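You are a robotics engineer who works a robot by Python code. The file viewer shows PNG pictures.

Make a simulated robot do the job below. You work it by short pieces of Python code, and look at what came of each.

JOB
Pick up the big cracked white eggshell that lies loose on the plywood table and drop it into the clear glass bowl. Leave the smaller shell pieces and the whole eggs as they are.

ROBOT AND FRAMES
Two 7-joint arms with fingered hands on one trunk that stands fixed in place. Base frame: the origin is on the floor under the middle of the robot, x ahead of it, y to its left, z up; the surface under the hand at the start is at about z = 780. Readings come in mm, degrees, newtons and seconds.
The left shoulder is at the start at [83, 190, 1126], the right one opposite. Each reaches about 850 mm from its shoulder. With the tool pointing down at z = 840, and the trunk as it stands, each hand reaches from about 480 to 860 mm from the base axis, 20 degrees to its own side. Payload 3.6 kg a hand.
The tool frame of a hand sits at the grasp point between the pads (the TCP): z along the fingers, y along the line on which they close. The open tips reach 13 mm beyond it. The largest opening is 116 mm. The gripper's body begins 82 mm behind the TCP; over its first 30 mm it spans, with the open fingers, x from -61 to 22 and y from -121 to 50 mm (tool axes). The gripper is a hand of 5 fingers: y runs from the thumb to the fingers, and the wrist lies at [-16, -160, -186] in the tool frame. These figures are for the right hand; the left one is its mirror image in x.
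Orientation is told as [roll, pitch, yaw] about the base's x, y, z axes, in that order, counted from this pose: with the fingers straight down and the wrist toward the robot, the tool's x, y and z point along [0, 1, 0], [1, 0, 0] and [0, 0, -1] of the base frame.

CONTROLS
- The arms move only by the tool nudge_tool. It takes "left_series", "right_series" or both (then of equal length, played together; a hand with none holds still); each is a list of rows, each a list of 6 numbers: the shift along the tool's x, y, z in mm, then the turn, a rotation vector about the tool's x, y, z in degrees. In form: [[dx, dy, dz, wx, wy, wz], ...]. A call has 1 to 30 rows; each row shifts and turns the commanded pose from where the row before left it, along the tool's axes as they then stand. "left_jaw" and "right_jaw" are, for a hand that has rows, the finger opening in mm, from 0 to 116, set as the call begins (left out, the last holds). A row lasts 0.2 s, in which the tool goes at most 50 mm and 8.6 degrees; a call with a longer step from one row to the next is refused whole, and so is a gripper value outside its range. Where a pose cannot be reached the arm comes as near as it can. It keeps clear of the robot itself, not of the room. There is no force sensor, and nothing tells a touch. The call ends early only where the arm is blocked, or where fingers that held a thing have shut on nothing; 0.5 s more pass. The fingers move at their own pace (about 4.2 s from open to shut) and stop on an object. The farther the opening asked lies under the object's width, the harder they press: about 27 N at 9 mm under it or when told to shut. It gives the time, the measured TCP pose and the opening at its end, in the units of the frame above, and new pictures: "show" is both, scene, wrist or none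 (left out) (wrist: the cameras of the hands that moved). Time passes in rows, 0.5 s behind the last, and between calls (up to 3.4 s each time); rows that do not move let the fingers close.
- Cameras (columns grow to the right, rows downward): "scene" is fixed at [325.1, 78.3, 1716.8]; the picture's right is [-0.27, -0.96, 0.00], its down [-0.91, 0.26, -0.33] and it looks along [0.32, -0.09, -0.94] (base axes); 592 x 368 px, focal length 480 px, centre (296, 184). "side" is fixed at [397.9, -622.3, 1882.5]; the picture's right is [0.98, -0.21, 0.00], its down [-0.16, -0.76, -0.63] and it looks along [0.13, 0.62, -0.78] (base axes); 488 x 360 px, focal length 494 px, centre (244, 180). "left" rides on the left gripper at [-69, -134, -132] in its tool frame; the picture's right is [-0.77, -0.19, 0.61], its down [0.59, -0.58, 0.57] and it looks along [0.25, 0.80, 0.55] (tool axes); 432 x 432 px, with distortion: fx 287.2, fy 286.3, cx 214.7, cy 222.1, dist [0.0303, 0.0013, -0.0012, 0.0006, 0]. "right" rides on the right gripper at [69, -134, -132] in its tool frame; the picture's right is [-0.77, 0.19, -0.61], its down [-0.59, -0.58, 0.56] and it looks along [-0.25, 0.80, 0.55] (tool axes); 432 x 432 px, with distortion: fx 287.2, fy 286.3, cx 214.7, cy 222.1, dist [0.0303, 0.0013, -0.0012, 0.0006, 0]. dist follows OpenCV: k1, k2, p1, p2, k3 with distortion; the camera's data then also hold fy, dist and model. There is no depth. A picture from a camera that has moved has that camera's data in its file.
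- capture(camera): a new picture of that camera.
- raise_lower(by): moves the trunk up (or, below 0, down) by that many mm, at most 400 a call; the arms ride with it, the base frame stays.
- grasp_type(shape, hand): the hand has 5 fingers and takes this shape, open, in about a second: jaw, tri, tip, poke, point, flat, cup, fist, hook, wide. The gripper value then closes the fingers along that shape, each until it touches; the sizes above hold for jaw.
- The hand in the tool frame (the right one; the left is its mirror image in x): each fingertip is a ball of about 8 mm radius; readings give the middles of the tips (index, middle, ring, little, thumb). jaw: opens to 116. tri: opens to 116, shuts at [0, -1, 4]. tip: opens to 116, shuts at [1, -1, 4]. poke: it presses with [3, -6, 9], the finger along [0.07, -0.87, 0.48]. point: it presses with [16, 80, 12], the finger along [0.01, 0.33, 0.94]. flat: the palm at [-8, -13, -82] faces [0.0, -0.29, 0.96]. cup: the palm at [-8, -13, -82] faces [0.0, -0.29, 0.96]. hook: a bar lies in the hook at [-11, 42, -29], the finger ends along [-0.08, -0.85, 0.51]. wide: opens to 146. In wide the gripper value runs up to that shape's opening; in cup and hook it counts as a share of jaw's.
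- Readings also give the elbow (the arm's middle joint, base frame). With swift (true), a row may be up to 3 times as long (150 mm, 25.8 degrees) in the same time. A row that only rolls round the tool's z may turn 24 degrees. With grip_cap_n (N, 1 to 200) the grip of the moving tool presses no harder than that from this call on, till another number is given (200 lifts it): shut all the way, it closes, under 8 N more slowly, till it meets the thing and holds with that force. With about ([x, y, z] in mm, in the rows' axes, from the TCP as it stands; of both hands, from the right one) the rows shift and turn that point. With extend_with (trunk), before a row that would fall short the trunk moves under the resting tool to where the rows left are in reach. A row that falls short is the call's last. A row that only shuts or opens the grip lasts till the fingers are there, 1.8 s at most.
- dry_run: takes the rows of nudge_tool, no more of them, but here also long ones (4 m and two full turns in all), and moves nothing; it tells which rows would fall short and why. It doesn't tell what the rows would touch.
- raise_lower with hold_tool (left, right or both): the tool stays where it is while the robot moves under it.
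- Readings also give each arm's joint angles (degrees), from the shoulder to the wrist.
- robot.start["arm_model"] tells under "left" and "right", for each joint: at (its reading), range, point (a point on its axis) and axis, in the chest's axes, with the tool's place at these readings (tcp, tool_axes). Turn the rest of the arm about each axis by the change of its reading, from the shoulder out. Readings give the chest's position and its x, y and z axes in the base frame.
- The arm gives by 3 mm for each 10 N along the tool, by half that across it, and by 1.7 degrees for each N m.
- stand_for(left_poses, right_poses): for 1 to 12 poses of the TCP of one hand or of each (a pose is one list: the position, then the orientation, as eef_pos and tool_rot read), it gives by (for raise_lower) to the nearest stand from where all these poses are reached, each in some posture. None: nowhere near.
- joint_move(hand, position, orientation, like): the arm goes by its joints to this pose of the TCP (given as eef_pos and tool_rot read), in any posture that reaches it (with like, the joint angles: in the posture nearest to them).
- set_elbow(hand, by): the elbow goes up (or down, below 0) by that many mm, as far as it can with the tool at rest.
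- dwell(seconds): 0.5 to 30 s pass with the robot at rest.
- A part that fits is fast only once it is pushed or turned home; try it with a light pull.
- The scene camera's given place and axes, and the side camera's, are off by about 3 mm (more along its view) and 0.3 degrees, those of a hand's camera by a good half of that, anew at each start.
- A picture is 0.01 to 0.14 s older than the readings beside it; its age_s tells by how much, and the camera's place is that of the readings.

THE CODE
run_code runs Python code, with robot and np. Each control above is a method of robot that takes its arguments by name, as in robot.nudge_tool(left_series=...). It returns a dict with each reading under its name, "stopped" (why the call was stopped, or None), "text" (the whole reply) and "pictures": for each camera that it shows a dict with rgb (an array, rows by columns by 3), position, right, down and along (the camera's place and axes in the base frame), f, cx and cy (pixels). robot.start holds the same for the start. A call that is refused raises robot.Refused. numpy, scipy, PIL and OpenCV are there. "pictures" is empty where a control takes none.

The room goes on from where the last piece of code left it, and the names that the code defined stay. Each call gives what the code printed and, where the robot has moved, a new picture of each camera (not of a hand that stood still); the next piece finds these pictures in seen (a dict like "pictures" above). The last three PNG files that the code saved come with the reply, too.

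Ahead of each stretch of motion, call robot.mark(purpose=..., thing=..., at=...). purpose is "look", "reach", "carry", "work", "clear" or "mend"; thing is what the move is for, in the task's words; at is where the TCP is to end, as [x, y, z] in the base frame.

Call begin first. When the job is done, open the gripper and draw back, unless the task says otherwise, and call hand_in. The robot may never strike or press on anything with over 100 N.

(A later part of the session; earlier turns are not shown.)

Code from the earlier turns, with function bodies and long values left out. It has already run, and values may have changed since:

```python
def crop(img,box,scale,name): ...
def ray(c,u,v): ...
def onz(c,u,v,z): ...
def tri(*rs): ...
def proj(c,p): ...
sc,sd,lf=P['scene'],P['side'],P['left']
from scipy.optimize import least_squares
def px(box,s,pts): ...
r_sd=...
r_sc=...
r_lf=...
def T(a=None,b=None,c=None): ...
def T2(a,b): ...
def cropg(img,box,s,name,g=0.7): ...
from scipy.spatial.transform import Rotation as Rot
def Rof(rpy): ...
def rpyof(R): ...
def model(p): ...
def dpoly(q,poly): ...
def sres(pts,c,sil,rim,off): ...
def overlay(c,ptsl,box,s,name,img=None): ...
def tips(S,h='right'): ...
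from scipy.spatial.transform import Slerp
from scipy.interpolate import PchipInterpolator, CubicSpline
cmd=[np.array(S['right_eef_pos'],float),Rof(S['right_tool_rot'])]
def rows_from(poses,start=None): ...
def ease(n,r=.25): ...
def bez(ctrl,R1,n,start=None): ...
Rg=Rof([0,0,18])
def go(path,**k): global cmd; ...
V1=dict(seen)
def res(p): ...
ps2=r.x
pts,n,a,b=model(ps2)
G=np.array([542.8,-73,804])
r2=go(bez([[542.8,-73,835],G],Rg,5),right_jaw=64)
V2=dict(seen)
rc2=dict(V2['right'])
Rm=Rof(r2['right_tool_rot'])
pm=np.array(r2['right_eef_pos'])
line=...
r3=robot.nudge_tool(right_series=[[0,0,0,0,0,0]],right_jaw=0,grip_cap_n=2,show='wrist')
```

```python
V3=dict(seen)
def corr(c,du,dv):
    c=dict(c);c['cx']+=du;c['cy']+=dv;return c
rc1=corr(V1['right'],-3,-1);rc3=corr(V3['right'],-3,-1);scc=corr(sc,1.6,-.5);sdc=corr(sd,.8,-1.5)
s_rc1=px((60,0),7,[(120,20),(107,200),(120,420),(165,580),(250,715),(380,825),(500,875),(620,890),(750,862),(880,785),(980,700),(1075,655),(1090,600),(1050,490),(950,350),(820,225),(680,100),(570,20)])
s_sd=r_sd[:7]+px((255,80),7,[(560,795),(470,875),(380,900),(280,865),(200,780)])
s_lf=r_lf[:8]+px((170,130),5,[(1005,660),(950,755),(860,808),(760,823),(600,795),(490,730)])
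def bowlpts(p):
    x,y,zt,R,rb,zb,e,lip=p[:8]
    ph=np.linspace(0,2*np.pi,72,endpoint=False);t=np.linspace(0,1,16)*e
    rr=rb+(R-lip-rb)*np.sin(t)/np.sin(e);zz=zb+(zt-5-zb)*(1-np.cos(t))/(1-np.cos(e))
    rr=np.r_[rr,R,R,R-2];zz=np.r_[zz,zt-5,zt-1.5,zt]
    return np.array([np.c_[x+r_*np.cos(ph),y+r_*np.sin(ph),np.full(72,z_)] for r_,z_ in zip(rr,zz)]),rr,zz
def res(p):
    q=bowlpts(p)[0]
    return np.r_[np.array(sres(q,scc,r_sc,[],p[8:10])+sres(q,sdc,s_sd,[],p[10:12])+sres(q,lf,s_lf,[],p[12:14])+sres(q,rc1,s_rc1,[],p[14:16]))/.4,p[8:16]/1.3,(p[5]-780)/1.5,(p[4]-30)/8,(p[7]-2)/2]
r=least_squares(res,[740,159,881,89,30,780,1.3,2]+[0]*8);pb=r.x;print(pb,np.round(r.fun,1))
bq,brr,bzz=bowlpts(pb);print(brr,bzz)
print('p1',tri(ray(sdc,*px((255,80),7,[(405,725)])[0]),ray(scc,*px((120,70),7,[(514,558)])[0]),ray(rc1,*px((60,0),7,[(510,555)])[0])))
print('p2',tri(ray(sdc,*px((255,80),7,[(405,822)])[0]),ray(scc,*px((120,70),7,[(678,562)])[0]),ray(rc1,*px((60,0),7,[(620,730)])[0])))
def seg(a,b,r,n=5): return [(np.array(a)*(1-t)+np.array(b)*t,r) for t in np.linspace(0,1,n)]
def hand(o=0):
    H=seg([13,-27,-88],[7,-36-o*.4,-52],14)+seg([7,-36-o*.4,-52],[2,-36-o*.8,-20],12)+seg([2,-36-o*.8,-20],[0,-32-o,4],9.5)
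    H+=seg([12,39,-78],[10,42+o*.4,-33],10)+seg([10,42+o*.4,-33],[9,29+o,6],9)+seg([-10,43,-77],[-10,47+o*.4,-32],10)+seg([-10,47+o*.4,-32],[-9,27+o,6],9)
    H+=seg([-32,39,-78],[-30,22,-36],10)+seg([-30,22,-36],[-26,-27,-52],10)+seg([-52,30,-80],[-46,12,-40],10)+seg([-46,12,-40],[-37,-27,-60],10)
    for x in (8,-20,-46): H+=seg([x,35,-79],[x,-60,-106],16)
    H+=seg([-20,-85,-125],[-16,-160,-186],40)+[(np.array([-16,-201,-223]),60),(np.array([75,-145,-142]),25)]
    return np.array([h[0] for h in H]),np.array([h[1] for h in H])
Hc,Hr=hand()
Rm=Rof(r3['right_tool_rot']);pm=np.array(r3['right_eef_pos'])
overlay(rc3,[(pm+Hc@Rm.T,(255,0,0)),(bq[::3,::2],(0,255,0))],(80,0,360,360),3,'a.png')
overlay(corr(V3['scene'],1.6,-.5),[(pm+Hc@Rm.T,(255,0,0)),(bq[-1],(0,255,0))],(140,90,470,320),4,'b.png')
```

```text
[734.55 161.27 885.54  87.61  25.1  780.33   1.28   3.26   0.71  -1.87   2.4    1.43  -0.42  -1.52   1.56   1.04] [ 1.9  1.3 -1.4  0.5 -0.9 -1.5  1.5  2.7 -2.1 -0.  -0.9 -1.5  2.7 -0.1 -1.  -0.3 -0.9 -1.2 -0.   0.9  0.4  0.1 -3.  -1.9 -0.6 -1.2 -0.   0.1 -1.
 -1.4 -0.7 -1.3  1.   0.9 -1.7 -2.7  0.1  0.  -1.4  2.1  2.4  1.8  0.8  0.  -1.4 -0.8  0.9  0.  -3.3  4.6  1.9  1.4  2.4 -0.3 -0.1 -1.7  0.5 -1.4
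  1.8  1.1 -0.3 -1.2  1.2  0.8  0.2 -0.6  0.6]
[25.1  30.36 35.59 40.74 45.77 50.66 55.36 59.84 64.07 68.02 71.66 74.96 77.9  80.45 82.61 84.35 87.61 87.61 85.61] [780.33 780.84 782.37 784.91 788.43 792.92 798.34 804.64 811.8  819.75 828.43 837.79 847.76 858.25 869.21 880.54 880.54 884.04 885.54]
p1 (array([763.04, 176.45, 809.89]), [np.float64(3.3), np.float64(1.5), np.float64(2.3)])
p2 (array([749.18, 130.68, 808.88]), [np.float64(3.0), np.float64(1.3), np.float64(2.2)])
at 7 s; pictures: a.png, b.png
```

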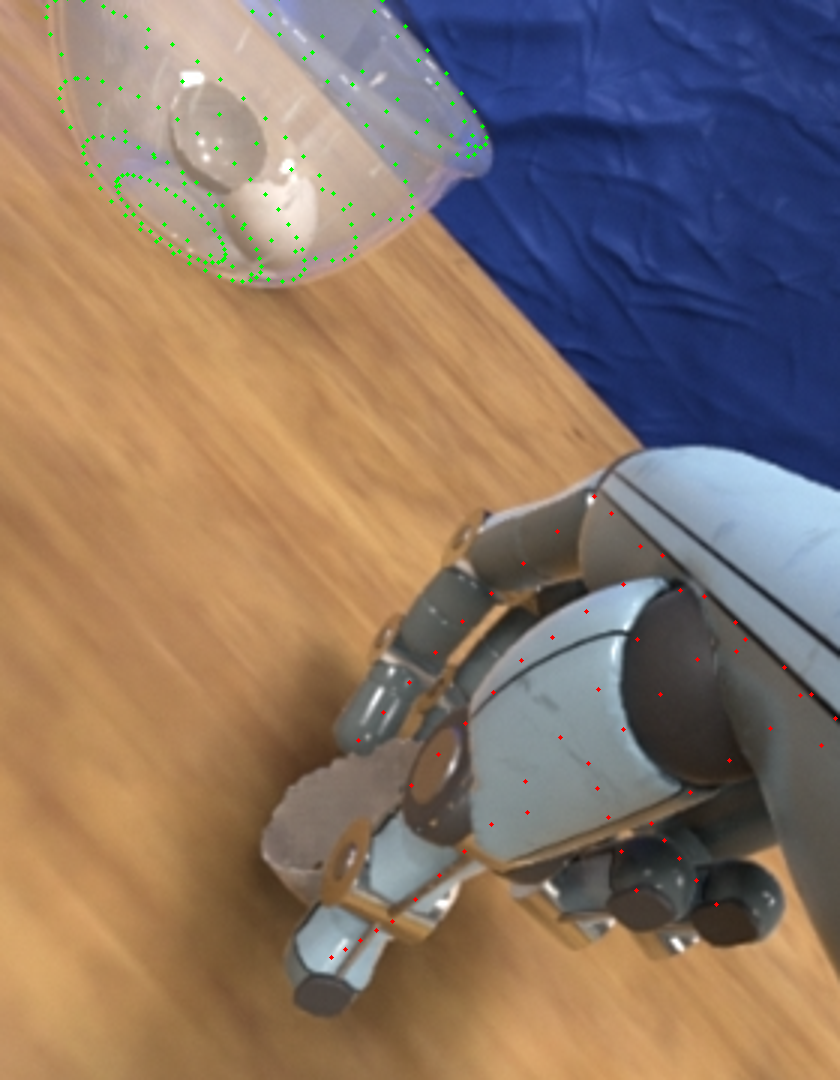

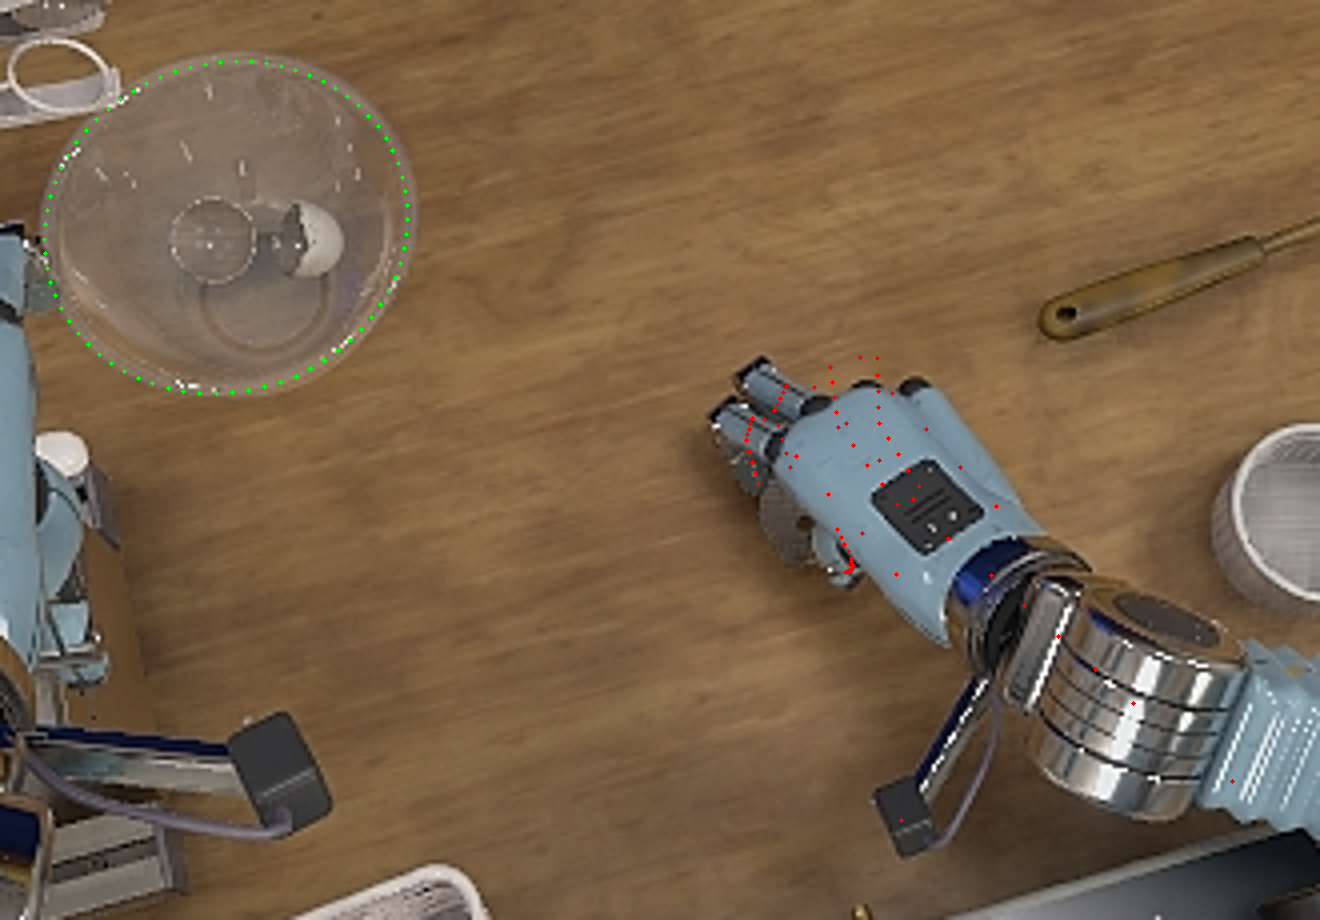

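```python
sc3=corr(V3['scene'],1.6,-.5);sd3=corr(V3['side'],.8,-1.5)
def ontool(c,u,v,x):
    o,d=ray(c,u,v);o=Rm.T@(o-pm);d=Rm.T@d;return o+d*(x-o[0])/d[0]
for nm,u,v,x in [('iPIP',465,548,20),('iDIP',385,635,18),('tMCP',437,765,19),('tIP',343,862,13),('tbase',660,690,13)]: print(nm,ontool(rc3,u/3+80,v/3,x))
def TT(*rs): p,e=tri(*rs);return Rm.T@(p-pm),e
print(TT(ray(rc3,480/3+80,530/3),ray(sc3,140+715/4,90+415/4)))
s_rc3=px((80,0),3,[(42,10),(52,85),(80,165),(130,232),(200,275),(270,289),(330,279),(390,245),(430,210),(478,178),(493,155),(478,105),(440,50),(400,8)])
def res(p):
    q=bowlpts(p)[0]
    return np.r_[np.array(sres(q,scc,r_sc,[],p[8:10])+sres(q,sdc,s_sd,[],p[10:12])+sres(q,lf,s_lf,[],p[12:14])+sres(q,rc1,s_rc1[:10]+s_rc1[11:],[],p[14:16])+sres(q,rc3,s_rc3[:7]+s_rc3[9:],[],p[14:16]))/.5,p[8:16]/1.5,(p[5]-780)/1.5,(p[4]-30)/8,(p[7]-2)/2]
r=least_squares(res,pb);pb=r.x;print(pb,np.abs(r.fun).max())
bq,brr,bzz=bowlpts(pb)
print('base ring',onz(scc,120+603/7-.5,70+650/7-.5,782))
crop(V3['side']['rgb'],(160,220,310,320),8,'a.png')
crop(V1['side']['rgb'],(160,210,310,310),8,'b.png')
```

```text
iPIP [ 20.    50.54 -44.32]
iDIP [ 18.    50.99 -10.01]
tMCP [ 19.   -32.39 -52.13]
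tIP [ 13.   -28.05 -16.52]
tbase [ 13.   -42.22 -91.2 ]
(array([ 18.84,  55.82, -48.05]), [np.float64(0.4), np.float64(0.4)])
[733.43 161.71 885.72  87.58  24.38 778.24   1.31   3.14   0.79  -2.5    2.85   1.34  -0.65  -2.31   2.61   1.25] 4.344982740405328
base ring [741.26 160.62 782.  ]
at 7 s; pictures: a.png, b.png
```

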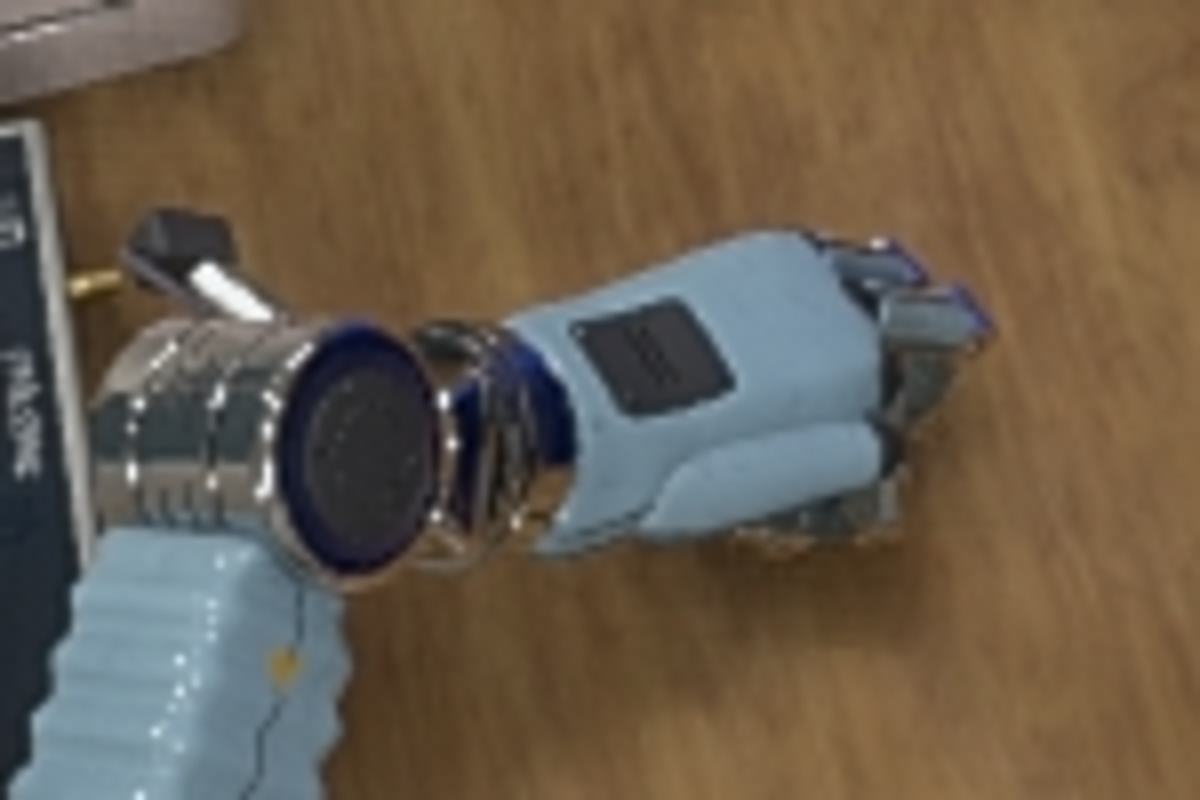

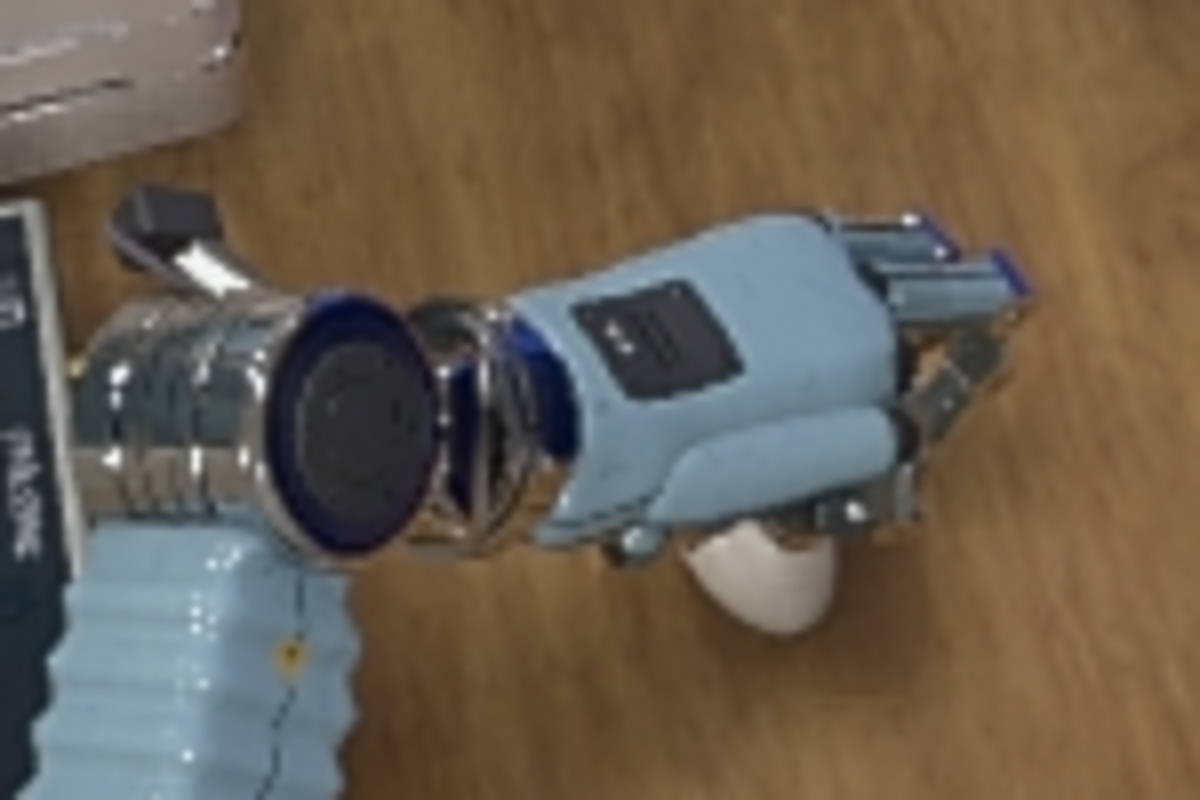

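```python
def bowl2(p):
    q=bowlpts(p)[0]-[p[0],p[1],780]
    M=np.array([[1+p[16],p[17],0],[p[17],1-p[16],0],[0,0,1]])
    return q@M.T@Rot.from_rotvec([p[18],p[19],0],degrees=True).as_matrix().T+[p[0],p[1],780]
def res(p):
    q=bowl2(p)
    return np.r_[np.array(sres(q,scc,r_sc,[],p[8:10])+sres(q,sdc,s_sd,[],p[10:12])+sres(q,lf,s_lf,[],p[12:14])+sres(q,rc1,s_rc1[:10]+s_rc1[11:],[],p[14:16])+sres(q,rc3,s_rc3[:7]+s_rc3[9:],[],p[14:16]))/.5,p[8:16]/1.5,(p[5]-780)/1.5,(p[4]-30)/8,(p[7]-2)/2,p[16:18]/.05,p[18:20]/3]
r=least_squares(res,np.r_[pb,0,0,0,0]);pb2=r.x;print(pb2,np.abs(r.fun).max());bq2=bowl2(pb2);print(bq2[-1].mean(0),bq2[-1].min(0),bq2[-1].max(0))
def hand(o=0):
    H=seg([12,-42,-91],[8,-32-o*.4,-52],16)+seg([8,-32-o*.4,-52],[3,-28-o*.8,-17],13)+seg([3,-28-o*.8,-17],[0,-32-o,4],10)
    for x,k,dy in ((10,26,0),(-10,30,6)):
        H+=seg([x,k,-80],[x,52+dy+o*.5,-45],11)+seg([x,52+dy+o*.5,-45],[x,48+dy/2+o*.8,-13],10)+seg([x,48+dy/2+o*.8,-13],[x,28+o,6],9)
    H+=seg([-32,26,-80],[-30,14,-36],11)+seg([-30,14,-36],[-28,-14,-34],10)+seg([-28,-14,-34],[-26,-27,-52],10)+seg([-50,18,-82],[-45,4,-40],11)+seg([-45,4,-40],[-41,-18,-40],10)+seg([-41,-18,-40],[-37,-27,-60],10)
    for x in (8,-20,-46): H+=seg([x,22,-82],[x,-72,-110],17)
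    H+=seg([-20,-95,-128],[-16,-160,-186],42)+[(np.array([-16,-201,-223]),65),(np.array([75,-145,-142]),25)]
    return np.array([h[0] for h in H]),np.array([h[1] for h in H])
from scipy.spatial import cKDTree
def dense(q): return np.concatenate([q[:-1]*(1-t)+q[1:]*t for t in (0,.33,.66,1)]).reshape(-1,3)
Tb=cKDTree(dense(bq2))
shell_t=(pts.reshape(-1,3)-pm)@Rm
crk=np.array([[x,y,z] for x in np.arange(712,795,8) for y in np.arange(160,330,8) for z in np.arange(1018,1095,8)]);Tc=cKDTree(crk)
lh=np.array([[x,y,z] for x in np.arange(460,650,10) for y in (190,) for z in np.arange(1075,1250,10)]+[[x,125,z] for x in (400,420,445) for z in (1205,1230,1255)]);Tl=cKDTree(lh)
pcs=np.array([[764,176,809],[749,131,808.5]])
def clear(p,R,o=0,sh=True):
    c,rr=hand(o);c=p+c@R.T;s=p+shell_t@R.T
    return np.array([(Tb.query(c)[0]-rr).min()-4,min((np.linalg.norm(c-k,axis=1)-rr).min() for k in pcs)-23,Tb.query(s)[0].min()-4,min(np.linalg.norm(s-k,axis=1).min() for k in pcs)-23,(Tc.query(c)[0]-rr).min(),(Tl.query(c)[0]-rr).min()])
print('hand-bowl hand-pcs shell-bowl shell-pcs cracker lefthand')
for rpy in ([0,0,18],[0,0,30],[0,0,45],[0,0,55],[0,-10,30],[0,-10,45]):
  for p in ([712,162,828],[712,165,835],[716,162,835],[710,160,840]):
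    print(rpy,p,clear(np.array(p),Rof(rpy),7))
```

```text
[738.11 160.85 884.36  87.15  26.6  778.45   1.31   3.2    0.04  -1.55   1.9    0.79  -0.84  -1.     0.65  -0.06  -0.01  -0.01   0.57  -1.76] 3.7654611736668926
[734.9  159.81 884.31] [650.33  74.13 881.59] [819.48 245.48 887.03]
hand-bowl hand-pcs shell-bowl shell-pcs cracker lefthand
[0, 0, 18] [712, 162, 828] [-6.28 -8.62 14.53  1.79 72.37 43.11]
[0, 0, 18] [712, 165, 835] [-2.86 -4.83 17.28  5.67 67.5  38.82]
[0, 0, 18] [716, 162, 835] [ 0.1  -5.61 21.41  1.12 65.72 41.69]
[0, 0, 18] [710, 160, 840] [-3.86  1.93 18.59  7.   68.75 43.06]
[0, 0, 30] [712, 162, 828] [ -4.5  -10.43  13.75   0.7   72.08  79.42]
[0, 0, 30] [712, 165, 835] [-1.55 -5.86 16.8   4.71 66.75 75.45]
[0, 0, 30] [716, 162, 835] [ 1.26 -7.76 20.74  0.18 65.85 78.37]
[0, 0, 30] [710, 160, 840] [-2.85  0.02 17.78  5.93 68.54 75.34]
[0, 0, 45] [712, 162, 828] [ -2.47  -7.71  13.21   0.12  71.79 105.55]
[0, 0, 45] [712, 165, 835] [ 1.38 -2.81 16.55  4.33 65.99 98.15]
[0, 0, 45] [716, 162, 835] [ 3.51 -6.01 20.22 -0.15 66.26 99.94]
[0, 0, 45] [710, 160, 840] [-0.38  1.46 17.29  5.19 68.19 97.43]
[0, 0, 55] [712, 162, 828] [ -0.23  -3.5   12.98   0.34  71.65 122.64]
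[0, 0, 55] [712, 165, 835] [  3.77   1.25  16.53   4.67  65.62 115.58]
[0, 0, 55] [716, 162, 835] [  5.41  -2.52  20.11   0.2   66.66 117.73]
[0, 0, 55] [710, 160, 840] [  1.52   4.54  17.23   5.23  67.92 115.91]
[0, -10, 30] [712, 162, 828] [ -6.29  -6.4   14.2    0.12  87.3  106.95]
[0, -10, 30] [712, 165, 835] [ -2.97  -1.14  17.26   4.29  80.48 101.71]
[0, -10, 30] [716, 162, 835] [ -0.2   -2.69  21.15  -0.2   79.73 104.47]
[0, -10, 30] [710, 160, 840] [ -3.93   4.77  18.22   5.41  75.95 104.84]
[0, -10, 45] [712, 162, 828] [ -4.27  -4.13  13.65   0.11  87.21 136.96]
[0, -10, 45] [712, 165, 835] [ -0.25   1.57  17.02   4.45  80.23 129.52]
[0, -10, 45] [716, 162, 835] [  2.06  -1.16  20.73   0.    79.68 131.36]
[0, -10, 45] [710, 160, 840] [ -1.63   6.1   17.83   5.14  75.93 128.56]
at 7 s; pictures: none, as the robot has not moved
```

```python
from scipy.optimize import minimize
sh=np.array([83,-190,1126]);W=np.array([-16,-201,-223.])
for rpy,p in (([0,0,45],[710,130,920]),([0,0,45],[712,160,830]),([0,20,45],[710,130,920]),([0,20,60],[710,130,920])): print(np.linalg.norm(p+Rof(rpy)@W-sh))
def f(v,z):
    p=np.array([v[0],v[1],z]);R=Rof(v[2:5]);c=clear(p,R,6)
    s=(p+shell_t@R.T)[:,:2];hz=min(np.linalg.norm(s-k[:2],axis=1).min() for k in pcs)-22
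    return -min(c[0],c[1]+3,c[2])+max(0,np.linalg.norm(p+R@W-sh)-585)+3*max(0,0-hz)+.002*(v[2]**2+v[3]**2)
for z in (835,842,850,858,866):
    best=min((minimize(f,[716,168,0,0,y0],args=(z,),method='Nelder-Mead',options=dict(maxfev=400,initial_simplex=np.array([716,168,0,0,y0])+np.vstack([np.zeros(5),np.eye(5)*6]))) for y0 in (40,60)),key=lambda r:r.fun)
    v=best.x;p=np.array([v[0],v[1],z]);R=Rof(v[2:]);print(z,v,clear(p,R,6),np.linalg.norm(p+R@W-sh))
    print('  ',robot.dry_run(right_series=rows_from([(np.array([560,-50,920]),Rg),(np.r_[p[:2]-10,915],R),(p,R)]))['text'].split('\n')[0])
```

```text
523.6700373912423
540.5113493278548
608.1348507665609
626.8411143815847
835 [717.43 167.7    4.03 -11.51  64.62] [ 10.71   7.73  20.34   2.5   79.27 154.53] 584.9999948820998
   right hand would fall short: row 3 (row 3: the arm is stretched; short by 36.0 mm and 0.0 degrees; the last pose is in reach with the trunk moved by -150.0 mm; with extend_with the robot looks for a place from which the rows are in reach)
842 [718.19 166.08   4.61 -10.    63.81] [ 13.39  10.56  24.96   5.73  71.73 148.83] 584.7558229995116
   right hand would fall short: row 3 (row 3: the arm is stretched; short by 32.0 mm and 0.0 degrees; the last pose is in reach with the trunk moved by -150.0 mm; with extend_with the robot looks for a place from which the rows are in reach)
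850 [718.94 166.02   8.54  -9.23  60.34] [ 15.83  14.7   28.65  10.09  63.94 144.26] 584.9968862095355
   right hand would fall short: row 3 (row 3: the arm is stretched; short by 32.0 mm and 0.0 degrees; the last pose is in reach with the trunk moved by -150.0 mm; with extend_with the robot looks for a place from which the rows are in reach)
858 [719.84 166.08  10.46  -5.56  52.48] [ 17.25  16.99  32.15  15.32  54.93 119.27] 570.6637584059413
   every row is in reach
866 [718.11 165.43   7.21 -14.61  63.83] [ 20.73  31.57  34.14  21.8   49.83 132.46] 583.678727014249
   right hand would fall short: row 3 (row 3: the arm is stretched; short by 21.0 mm and 0.0 degrees; the last pose is in reach with the trunk moved by -150.0 mm; with extend_with the robot looks for a place from which the rows are in reach)
at 7 s; pictures: scene, side
```

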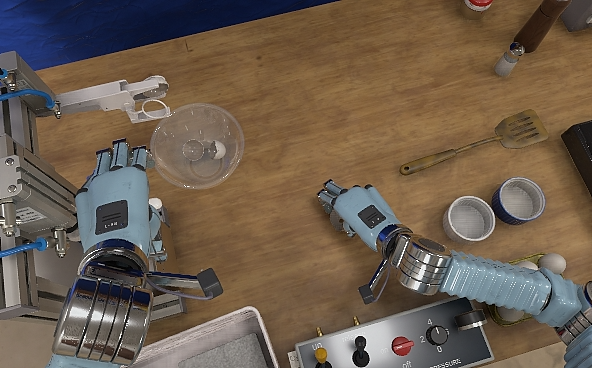

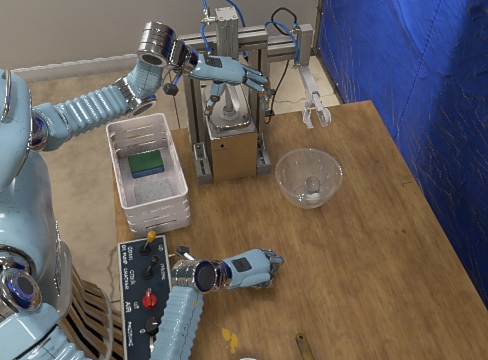

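```python
def f(v,z):
    p=np.array([v[0],v[1],z]);R=Rof(v[2:5]);c=clear(p,R,6)
    s=(p+shell_t@R.T)[:,:2];hz=min(np.linalg.norm(s-k[:2],axis=1).min() for k in pcs)-22
    return -min(c[0],c[1]+3,c[2])+max(0,np.linalg.norm(p+R@W-sh)-555)+3*max(0,0-hz)+.002*(v[2]**2+v[3]**2)
for z in (838,844,850):
    best=min((minimize(f,[716,168,5,-8,y0],args=(z,),method='Nelder-Mead',options=dict(maxfev=600,initial_simplex=np.array([716,168,5,-8,y0])+np.vstack([np.zeros(5),np.eye(5)*5]))) for y0 in (35,45,52)),key=lambda r:r.fun)
    v=best.x;p=np.array([v[0],v[1],z]);R=Rof(v[2:]);print(z,v,clear(p,R,6),np.linalg.norm(p+R@W-sh))
    print('  ',robot.dry_run(right_series=rows_from([(np.array([560,-50,920]),Rg),(np.r_[p[:2]-10,915],R),(p,R)]))['text'].split('\n')[0])
```

```text
838 [717.18 172.41   6.68 -12.61  53.81] [ 10.81   7.81  19.86   3.8   76.49 149.3 ] 554.9999958291344
   every row is in reach
844 [717.99 169.02   4.42 -10.27  54.99] [ 13.14  10.14  24.95   6.96  69.61 141.06] 554.9996719643171
   every row is in reach
850 [718.8  166.64   3.32  -6.48  53.72] [ 14.82  11.82  29.02  10.66  62.47 123.68] 554.9998606213021
   every row is in reach
at 7 s; pictures: scene, side
```

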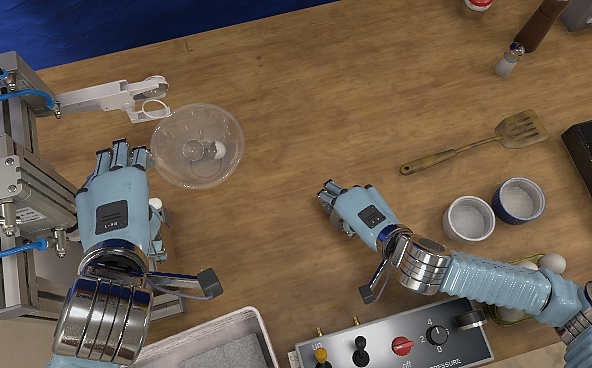

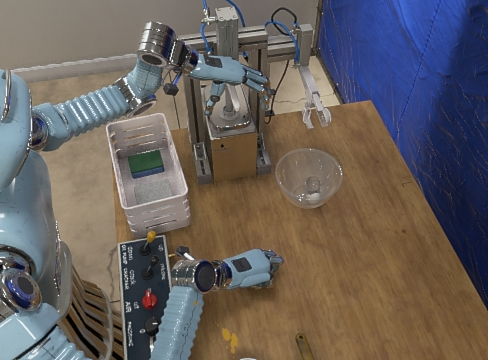

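```python
Rr=Rof([5,-11,54]);Pr=np.array([717,170,841.])
def spl(way,R1,n,start=None,r0=0.,r1=1.,r=.25):
    p,R=start or cmd;Wp=np.array([p]+[np.array(w,float) for w in way])
    s=np.r_[0,np.cumsum(np.linalg.norm(np.diff(Wp,axis=0),axis=1))];s/=s[-1]
    F=PchipInterpolator(s,Wp);sl=Slerp([0,1],Rot.from_matrix([R,R1]))
    sm=lambda e:(lambda t:t*t*(3-2*t))(np.clip((e-r0)/(r1-r0),0,1))
    return [(F(min(e,1)),sl(sm(e)).as_matrix()) for e in ease(n,r)]
Pa=np.array([708,138,905.])
way=[[546,-68,850],[585,-20,912],[655,68,928],[690,112,922],Pa]
for q,Q in spl(way,Rr,40,r0=.08,r1=.85)[16:]: print(q,clear(q,Q))
print()
for q,Q in spl([[716,160,880],Pr],Rr,12,start=[Pa,Rr]): print(q,clear(q,Q),clear(q,Q,6)[[0,1,4]])
path=spl(way,Rr,16,r0=.08,r1=.85)
print(np.array(rows_from(path)))
print(robot.dry_run(right_series=rows_from(path+spl([[716,160,880],Pr],Rr,6,start=[Pa,Rr])))['text'])
```

```text
[586.05 -18.69 912.49] [ 96.17 178.11 119.7  196.44 169.17 194.74]
[592.17 -11.07 915.13] [ 89.04 172.46 111.15 189.13 159.03 187.12]
[598.66  -2.95 917.6 ] [ 81.98 165.77 102.18 181.29 148.42 179.1 ]
[605.47   5.6  919.87] [ 75.25 158.96  92.79 173.04 137.47 170.89]
[612.52  14.47 921.92] [ 69.06 152.32  83.13 164.48 126.3  162.06]
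[619.75  23.57 923.72] [ 62.32 145.96  73.22 155.77 115.01 152.99]
[627.08  32.81 925.24] [ 54.49 138.76  63.35 147.02 103.74 144.32]
[634.45  42.11 926.45] [ 46.48 131.14  53.67 138.32  92.6  136.24]
[641.79  51.36 927.33] [ 39.67 123.94  44.42 129.83  81.4  128.85]
[649.03  60.49 927.86] [ 34.52 117.23  35.82 121.61  70.8  121.39]
[656.11  69.39 927.99] [ 31.68 111.03  28.25 113.75  61.07 114.71]
[663.27  78.27 927.61] [ 31.21 105.02  21.35 105.97  52.24 108.84]
[670.54  87.19 926.7 ] [ 33.18  99.18  16.1   98.22  43.91 103.86]
[677.72  96.09 925.35] [32.07 93.73 13.4  90.78 37.17 99.93]
[684.28 104.42 923.73] [24.28 89.05 13.69 84.15 31.28 97.25]
[689.8  111.73 922.07] [18.53 85.42 15.94 78.71 26.51 95.72]
[694.38 118.04 919.77] [14.26 82.03 18.32 73.73 23.47 95.44]
[698.19 123.43 916.66] [10.99 78.43 20.22 68.75 19.99 96.35]
[701.3  127.93 913.43] [ 8.94 75.12 21.77 64.23 17.1  97.84]
[703.77 131.58 910.51] [ 8.1  72.36 23.12 60.45 15.7  99.47]
[705.64 134.4  908.13] [  8.2   70.24  24.34  57.53  15.29 100.94]
[706.96 136.4  906.4 ] [  8.69  68.78  25.39  55.47  15.35 102.09]
[707.74 137.6  905.35] [  9.15  67.93  26.06  54.25  15.52 102.8 ]
[708. 138. 905.] [  9.34  67.65  26.3   53.85  15.6  103.05]

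[708.45 139.13 904.14] [  9.82  67.04  26.85  52.95  15.77 103.49] [ 4.36 67.85 15.77]
[709.8  142.46 901.47] [ 11.64  65.08  28.57  50.23  16.79 104.48] [ 5.81 64.51 16.79]
[711.92 147.7  896.77] [ 15.22  59.28  31.37  45.77  19.94 106.36] [ 9.54 58.97 19.94]
[714.08 153.27 890.74] [ 18.97  52.41  34.13  40.61  25.34 109.53] [13.12 52.39 25.34]
[715.54 157.8  884.3 ] [ 21.62  45.68  35.75  35.52  31.76 113.53] [16.   45.91 31.76]
[716.13 161.09 877.47] [ 22.65  39.08  35.46  30.48  38.29 118.18] [16.98 39.46 38.29]
[716.46 163.96 870.17] [ 22.63  32.31  34.12  25.44  44.73 123.04] [17.17 32.84 44.73]
[716.72 166.49 862.4 ] [ 21.59  25.36  31.74  20.51  51.98 128.55] [16.62 26.02 51.98]
[716.89 168.48 854.16] [ 18.    18.3   28.46  14.21  59.92 134.87] [15.32 19.06 59.92]
[716.98 169.58 846.97] [ 15.64  12.4   25.26   9.36  66.99 139.43] [13.32 13.2  66.99]
[717.   169.94 842.51] [ 14.04   8.89  23.1    6.78  71.41 142.2 ] [11.72  9.69 71.41]
[717. 170. 841.] [ 13.42   7.74  22.42   5.98  72.91 143.19] [11.16  8.52 72.91]
[[  0.03   0.04  -3.85   0.     0.     0.  ]
 [  0.43   0.51 -11.33   0.     0.     0.  ]
 [  1.57   1.89 -17.78  -0.01   0.01  -0.03]
 [  3.55   4.67 -21.88  -0.31   0.28  -1.24]
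 [  9.09  14.59 -24.41  -0.81   0.74  -3.25]
 [ 11.57  21.56 -19.5   -1.17   1.07  -4.68]
 [ 10.07  22.64  -9.03  -1.39   1.26  -5.55]
 [  8.64  25.27  -3.83  -1.47   1.34  -5.88]
 [  6.62  28.42  -1.32  -1.41   1.29  -5.64]
 [  3.79  29.45   1.41  -1.21   1.11  -4.86]
 [  0.97  28.38   4.18  -0.88   0.8   -3.52]
 [ -1.34  27.73   7.59  -0.41   0.37  -1.63]
 [ -1.33  22.56   8.65  -0.01   0.01  -0.05]
 [ -0.69  14.06  10.5    0.     0.     0.  ]
 [ -0.34   7.75   7.88   0.     0.     0.  ]
 [ -0.09   2.51   2.71   0.     0.     0.  ]]
every row is in reach
right fingertips at the last pose, as now bent (base frame): [[726.0, 200.0, 841.0], [740.0, 186.0, 839.0], [719.0, 124.0, 886.0], [728.0, 114.0, 893.0], [698.0, 146.0, 829.0]]
at 7 s; pictures: scene, side
```

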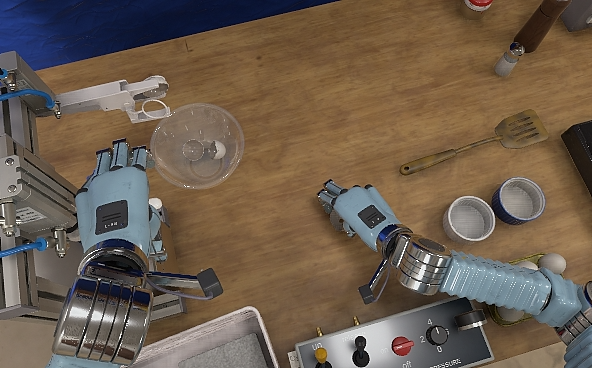

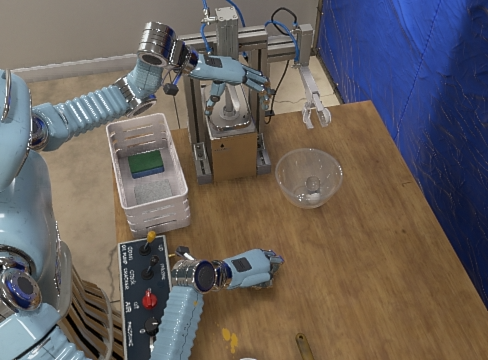

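```python
def boxedges(lo,hi):
    E=[]
    for ax in range(3):
        for a_ in (0,1):
            for b_ in (0,1):
                for t in np.linspace(0,1,20):
                    f_=[a_,b_];f_.insert(ax,t);E.append(np.array(lo)+np.array(f_)*(np.array(hi)-lo))
    return np.array(E)
E=boxedges([712,160,1018],[792,328,1090]);low=E[E[:,2]<1019];up=E[E[:,2]>1019]
overlay(lf,[(low,(255,0,0)),(up,(0,255,0))],(120,110,280,240),6,'a.png')
overlay(sdc,[(low,(255,0,0)),(up,(0,255,0))],(270,50,360,150),8,'b.png')
overlay(scc,[(low,(255,0,0)),(up,(0,255,0))],(40,50,210,150),6,'c.png')
for way in ([[546,-68,850],[590,-25,912],[668,62,930],[703,112,924],[717,145,900]],
            [[546,-68,850],[590,-25,912],[675,58,930],[710,108,923],[721,143,900]],
            [[546,-68,850],[580,-15,912],[650,75,932],[690,120,926],[713,148,900]]):
    C=np.array([clear(q,Q) for q,Q in spl(way,Rr,60,r0=.08,r1=.8)[20:]+spl([[717,161,875],Pr],Rr,12,start=[np.array(way[-1],float),Rr])[:6]]);print(C.min(0))
```

```text
[ 13.1   34.17  15.83  26.33  13.71 100.62]
[ 12.91  34.79  15.15  26.81  15.77 107.06]
[13.05 33.6  18.   25.87  9.6  88.2 ]
at 7 s; pictures: a.png, b.png, c.png
```

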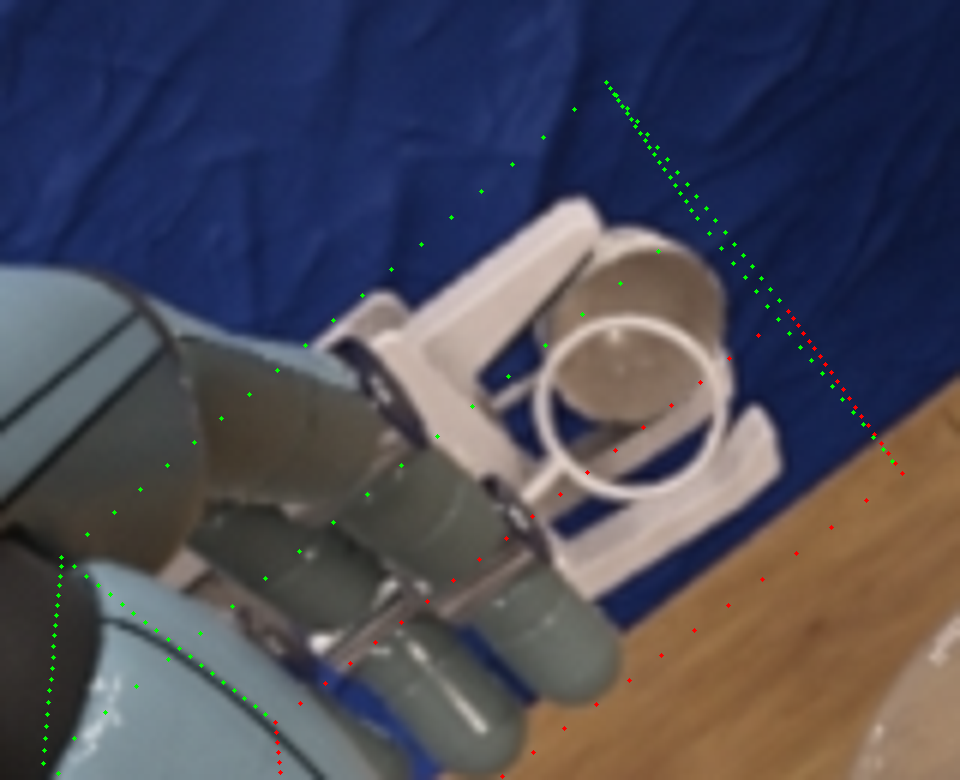

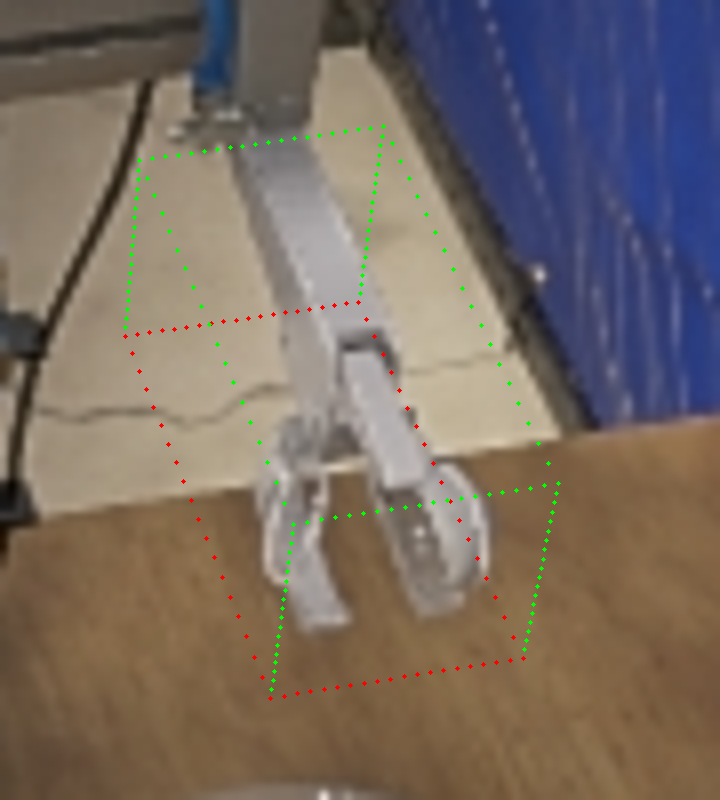

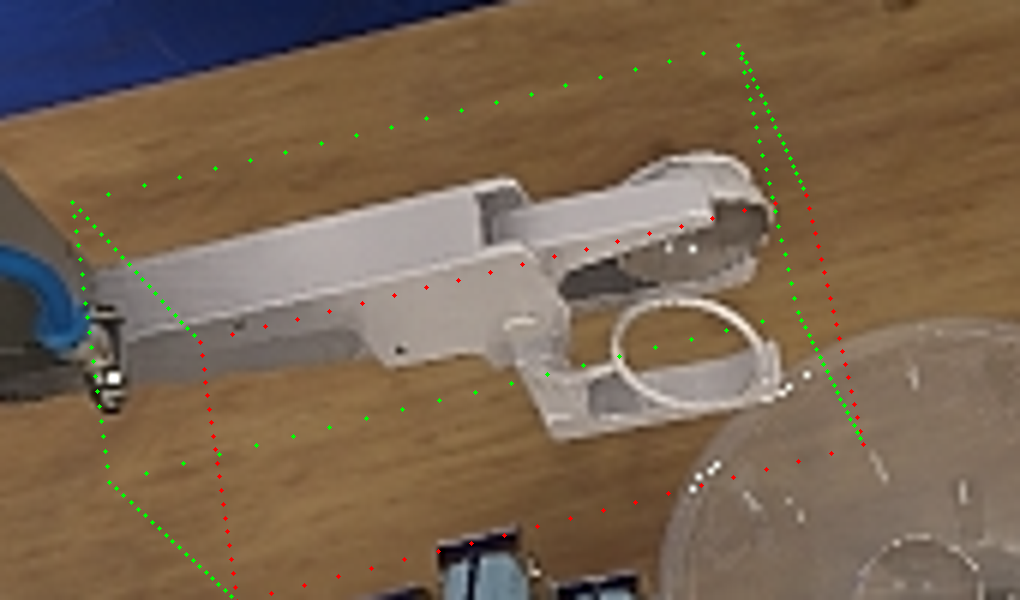

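```python
robot.mark(purpose='carry',thing='big cracked white eggshell to the clear glass bowl',at=Pr.tolist())
way=[[546,-68,850],[590,-25,912],[668,62,932],[703,112,926],[717,145,902]]
path=spl(way,Rr,17,r0=.08,r1=.8)
d=robot.dry_run(right_series=rows_from(path));print(d['text'])
if 'every row' in d['text']: r4=go(path)
```

```text
every row is in reach
right fingertips at the last pose, as now bent (base frame): [[726.0, 174.0, 903.0], [740.0, 161.0, 900.0], [719.0, 98.0, 947.0], [728.0, 89.0, 954.0], [698.0, 121.0, 890.0]]
time_s: 10.7
left_eef_pos: [557.8, 218.4, 1093.8]
left_tool_rot: [0.0, 0.0, 0.0]
left_gripper_width: 116.0
left_shape: jaw
left_fingertips: [[-9.2, 66.2, 4.9], [9.5, 65.8, 5.1], [27.9, 65.7, 0.1], [44.3, 66.3, -19.9], [0.5, -67.7, 4.4]]
left_joint angles: [61.1, 48.8, -0.2, 119.4, 46.3, -114.9, 36.0]
left_elbow: [320.9, 376.3, 1042.5]
right_eef_pos: [715.7, 144.4, 900.9]
right_tool_rot: [5.1, -10.9, 54.2]
right_gripper_width: 44.7
right_shape: tri
right_fingertips: [[9.4, 28.6, 5.7], [-9.2, 26.2, 5.8], [-25.4, -26.1, -56.1], [-37.5, -27.8, -63.7], [-0.1, -31.8, 3.8]]
right_joint angles: [76.7, 16.1, -39.1, 47.8, 79.9, -44.0, -27.2]
right_elbow: [383.4, -177.2, 1032.0]
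right joints allow a turn about the tool's z of: [0.0, 0.0]
trunk travel left (down, up): [-314.0, 449.0]
chest position: [45.7, 0.7, 1121.9]
chest axes: [[0.9892, 0.0, -0.1467], [0.0, 1.0, -0.0003], [0.1467, 0.0003, 0.9892]]
at 11 s; pictures: scene, right, side
```

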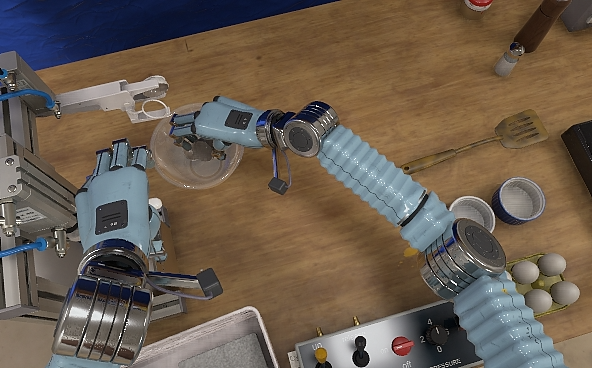

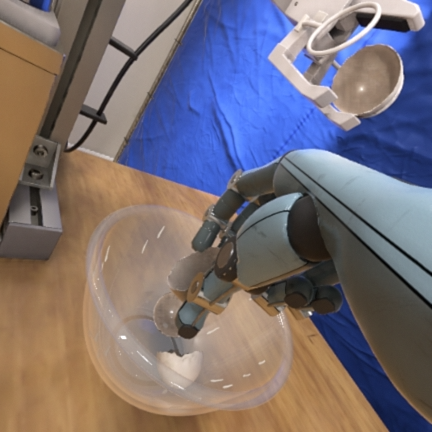

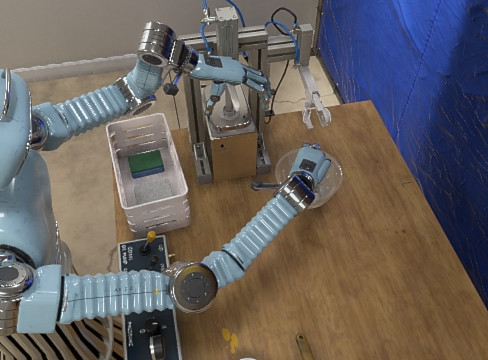

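```python
V4=dict(seen);rc4=corr(V4['right'],-3.7,-1.2)
overlay(rc4,[(bq2[-1],(0,255,0)),(bq2[-3],(0,255,255)),(bq2[0],(0,0,255)),(pcs,(255,0,0))],(60,180,320,432),4,'a.png')
path=spl([[717.5,162,876],Pr+[1,.5,.5]],Rr,6)
print(robot.dry_run(right_series=rows_from(path))['text'])
```

```text
every row is in reach
right fingertips at the last pose, as now bent (base frame): [[727.0, 200.0, 842.0], [741.0, 187.0, 840.0], [720.0, 124.0, 888.0], [729.0, 114.0, 895.0], [699.0, 146.0, 830.0]]
at 11 s; pictures: scene, side, a.png
```

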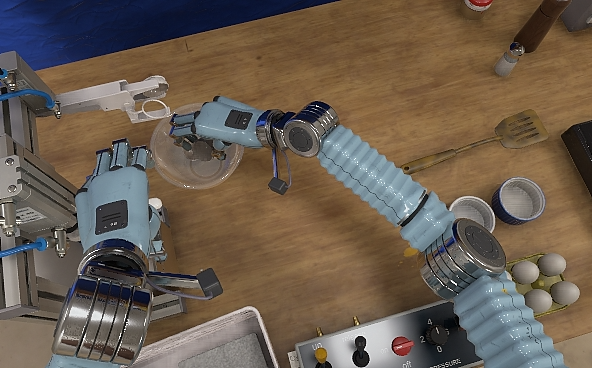

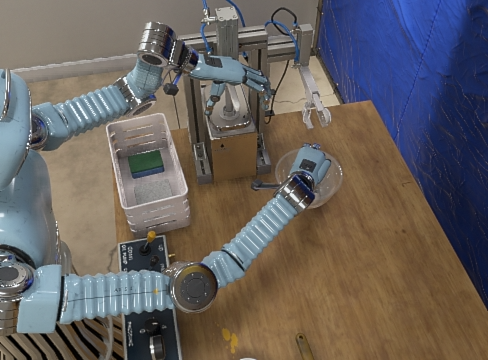

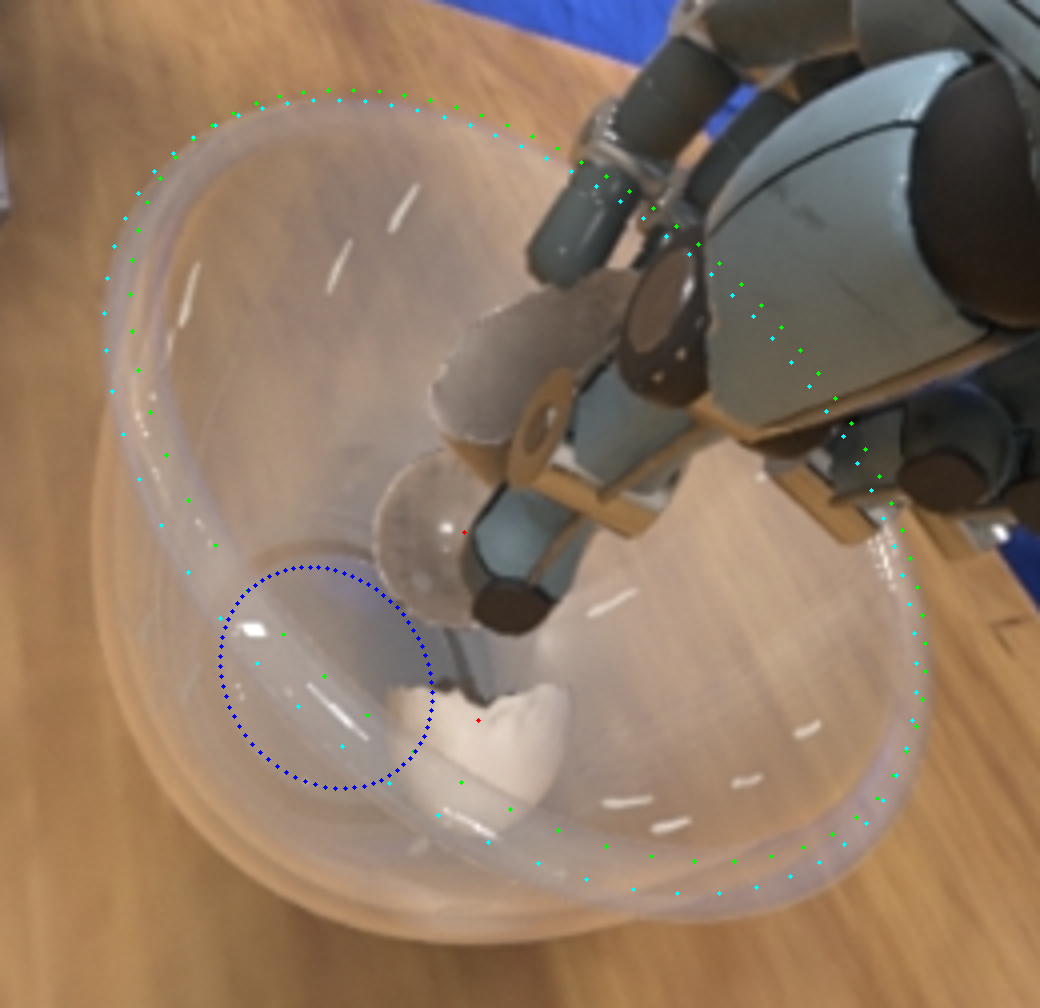

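```python
robot.mark(purpose='carry',thing='big cracked white eggshell into the clear glass bowl',at=Pr.tolist())
r5=go(path,show='wrist')
crop(r5['pictures']['right']['rgb'],(60,130,360,432),3,'a.png')
```

```text
time_s: 12.3
left_eef_pos: [557.8, 218.5, 1093.9]
left_tool_rot: [0.0, 0.0, 0.0]
left_gripper_width: 116.0
left_shape: jaw
left_fingertips: [[-9.2, 66.2, 4.9], [9.5, 65.8, 5.1], [27.9, 65.7, 0.1], [44.3, 66.3, -19.9], [0.5, -67.7, 4.4]]
left_joint angles: [61.1, 48.8, -0.2, 119.4, 46.3, -114.9, 36.0]
left_elbow: [320.9, 376.3, 1042.5]
right_eef_pos: [717.9, 171.3, 839.6]
right_tool_rot: [5.1, -11.0, 54.2]
right_gripper_width: 44.7
right_shape: tri
right_fingertips: [[9.4, 28.6, 5.7], [-9.2, 26.2, 5.8], [-25.4, -26.1, -56.1], [-37.5, -27.8, -63.7], [-0.1, -31.8, 3.8]]
right_joint angles: [76.6, 6.9, -36.2, 32.3, 83.6, -38.8, -41.2]
right_elbow: [370.8, -133.6, 1021.5]
right joints allow a turn about the tool's z of: [0.0, 0.0]
trunk travel left (down, up): [-314.0, 449.0]
chest position: [45.7, 0.7, 1121.9]
chest axes: [[0.9892, 0.0, -0.1467], [0.0, 1.0, -0.0003], [0.1467, 0.0003, 0.9892]]
at 12 s; pictures: scene, right, side, a.png
```

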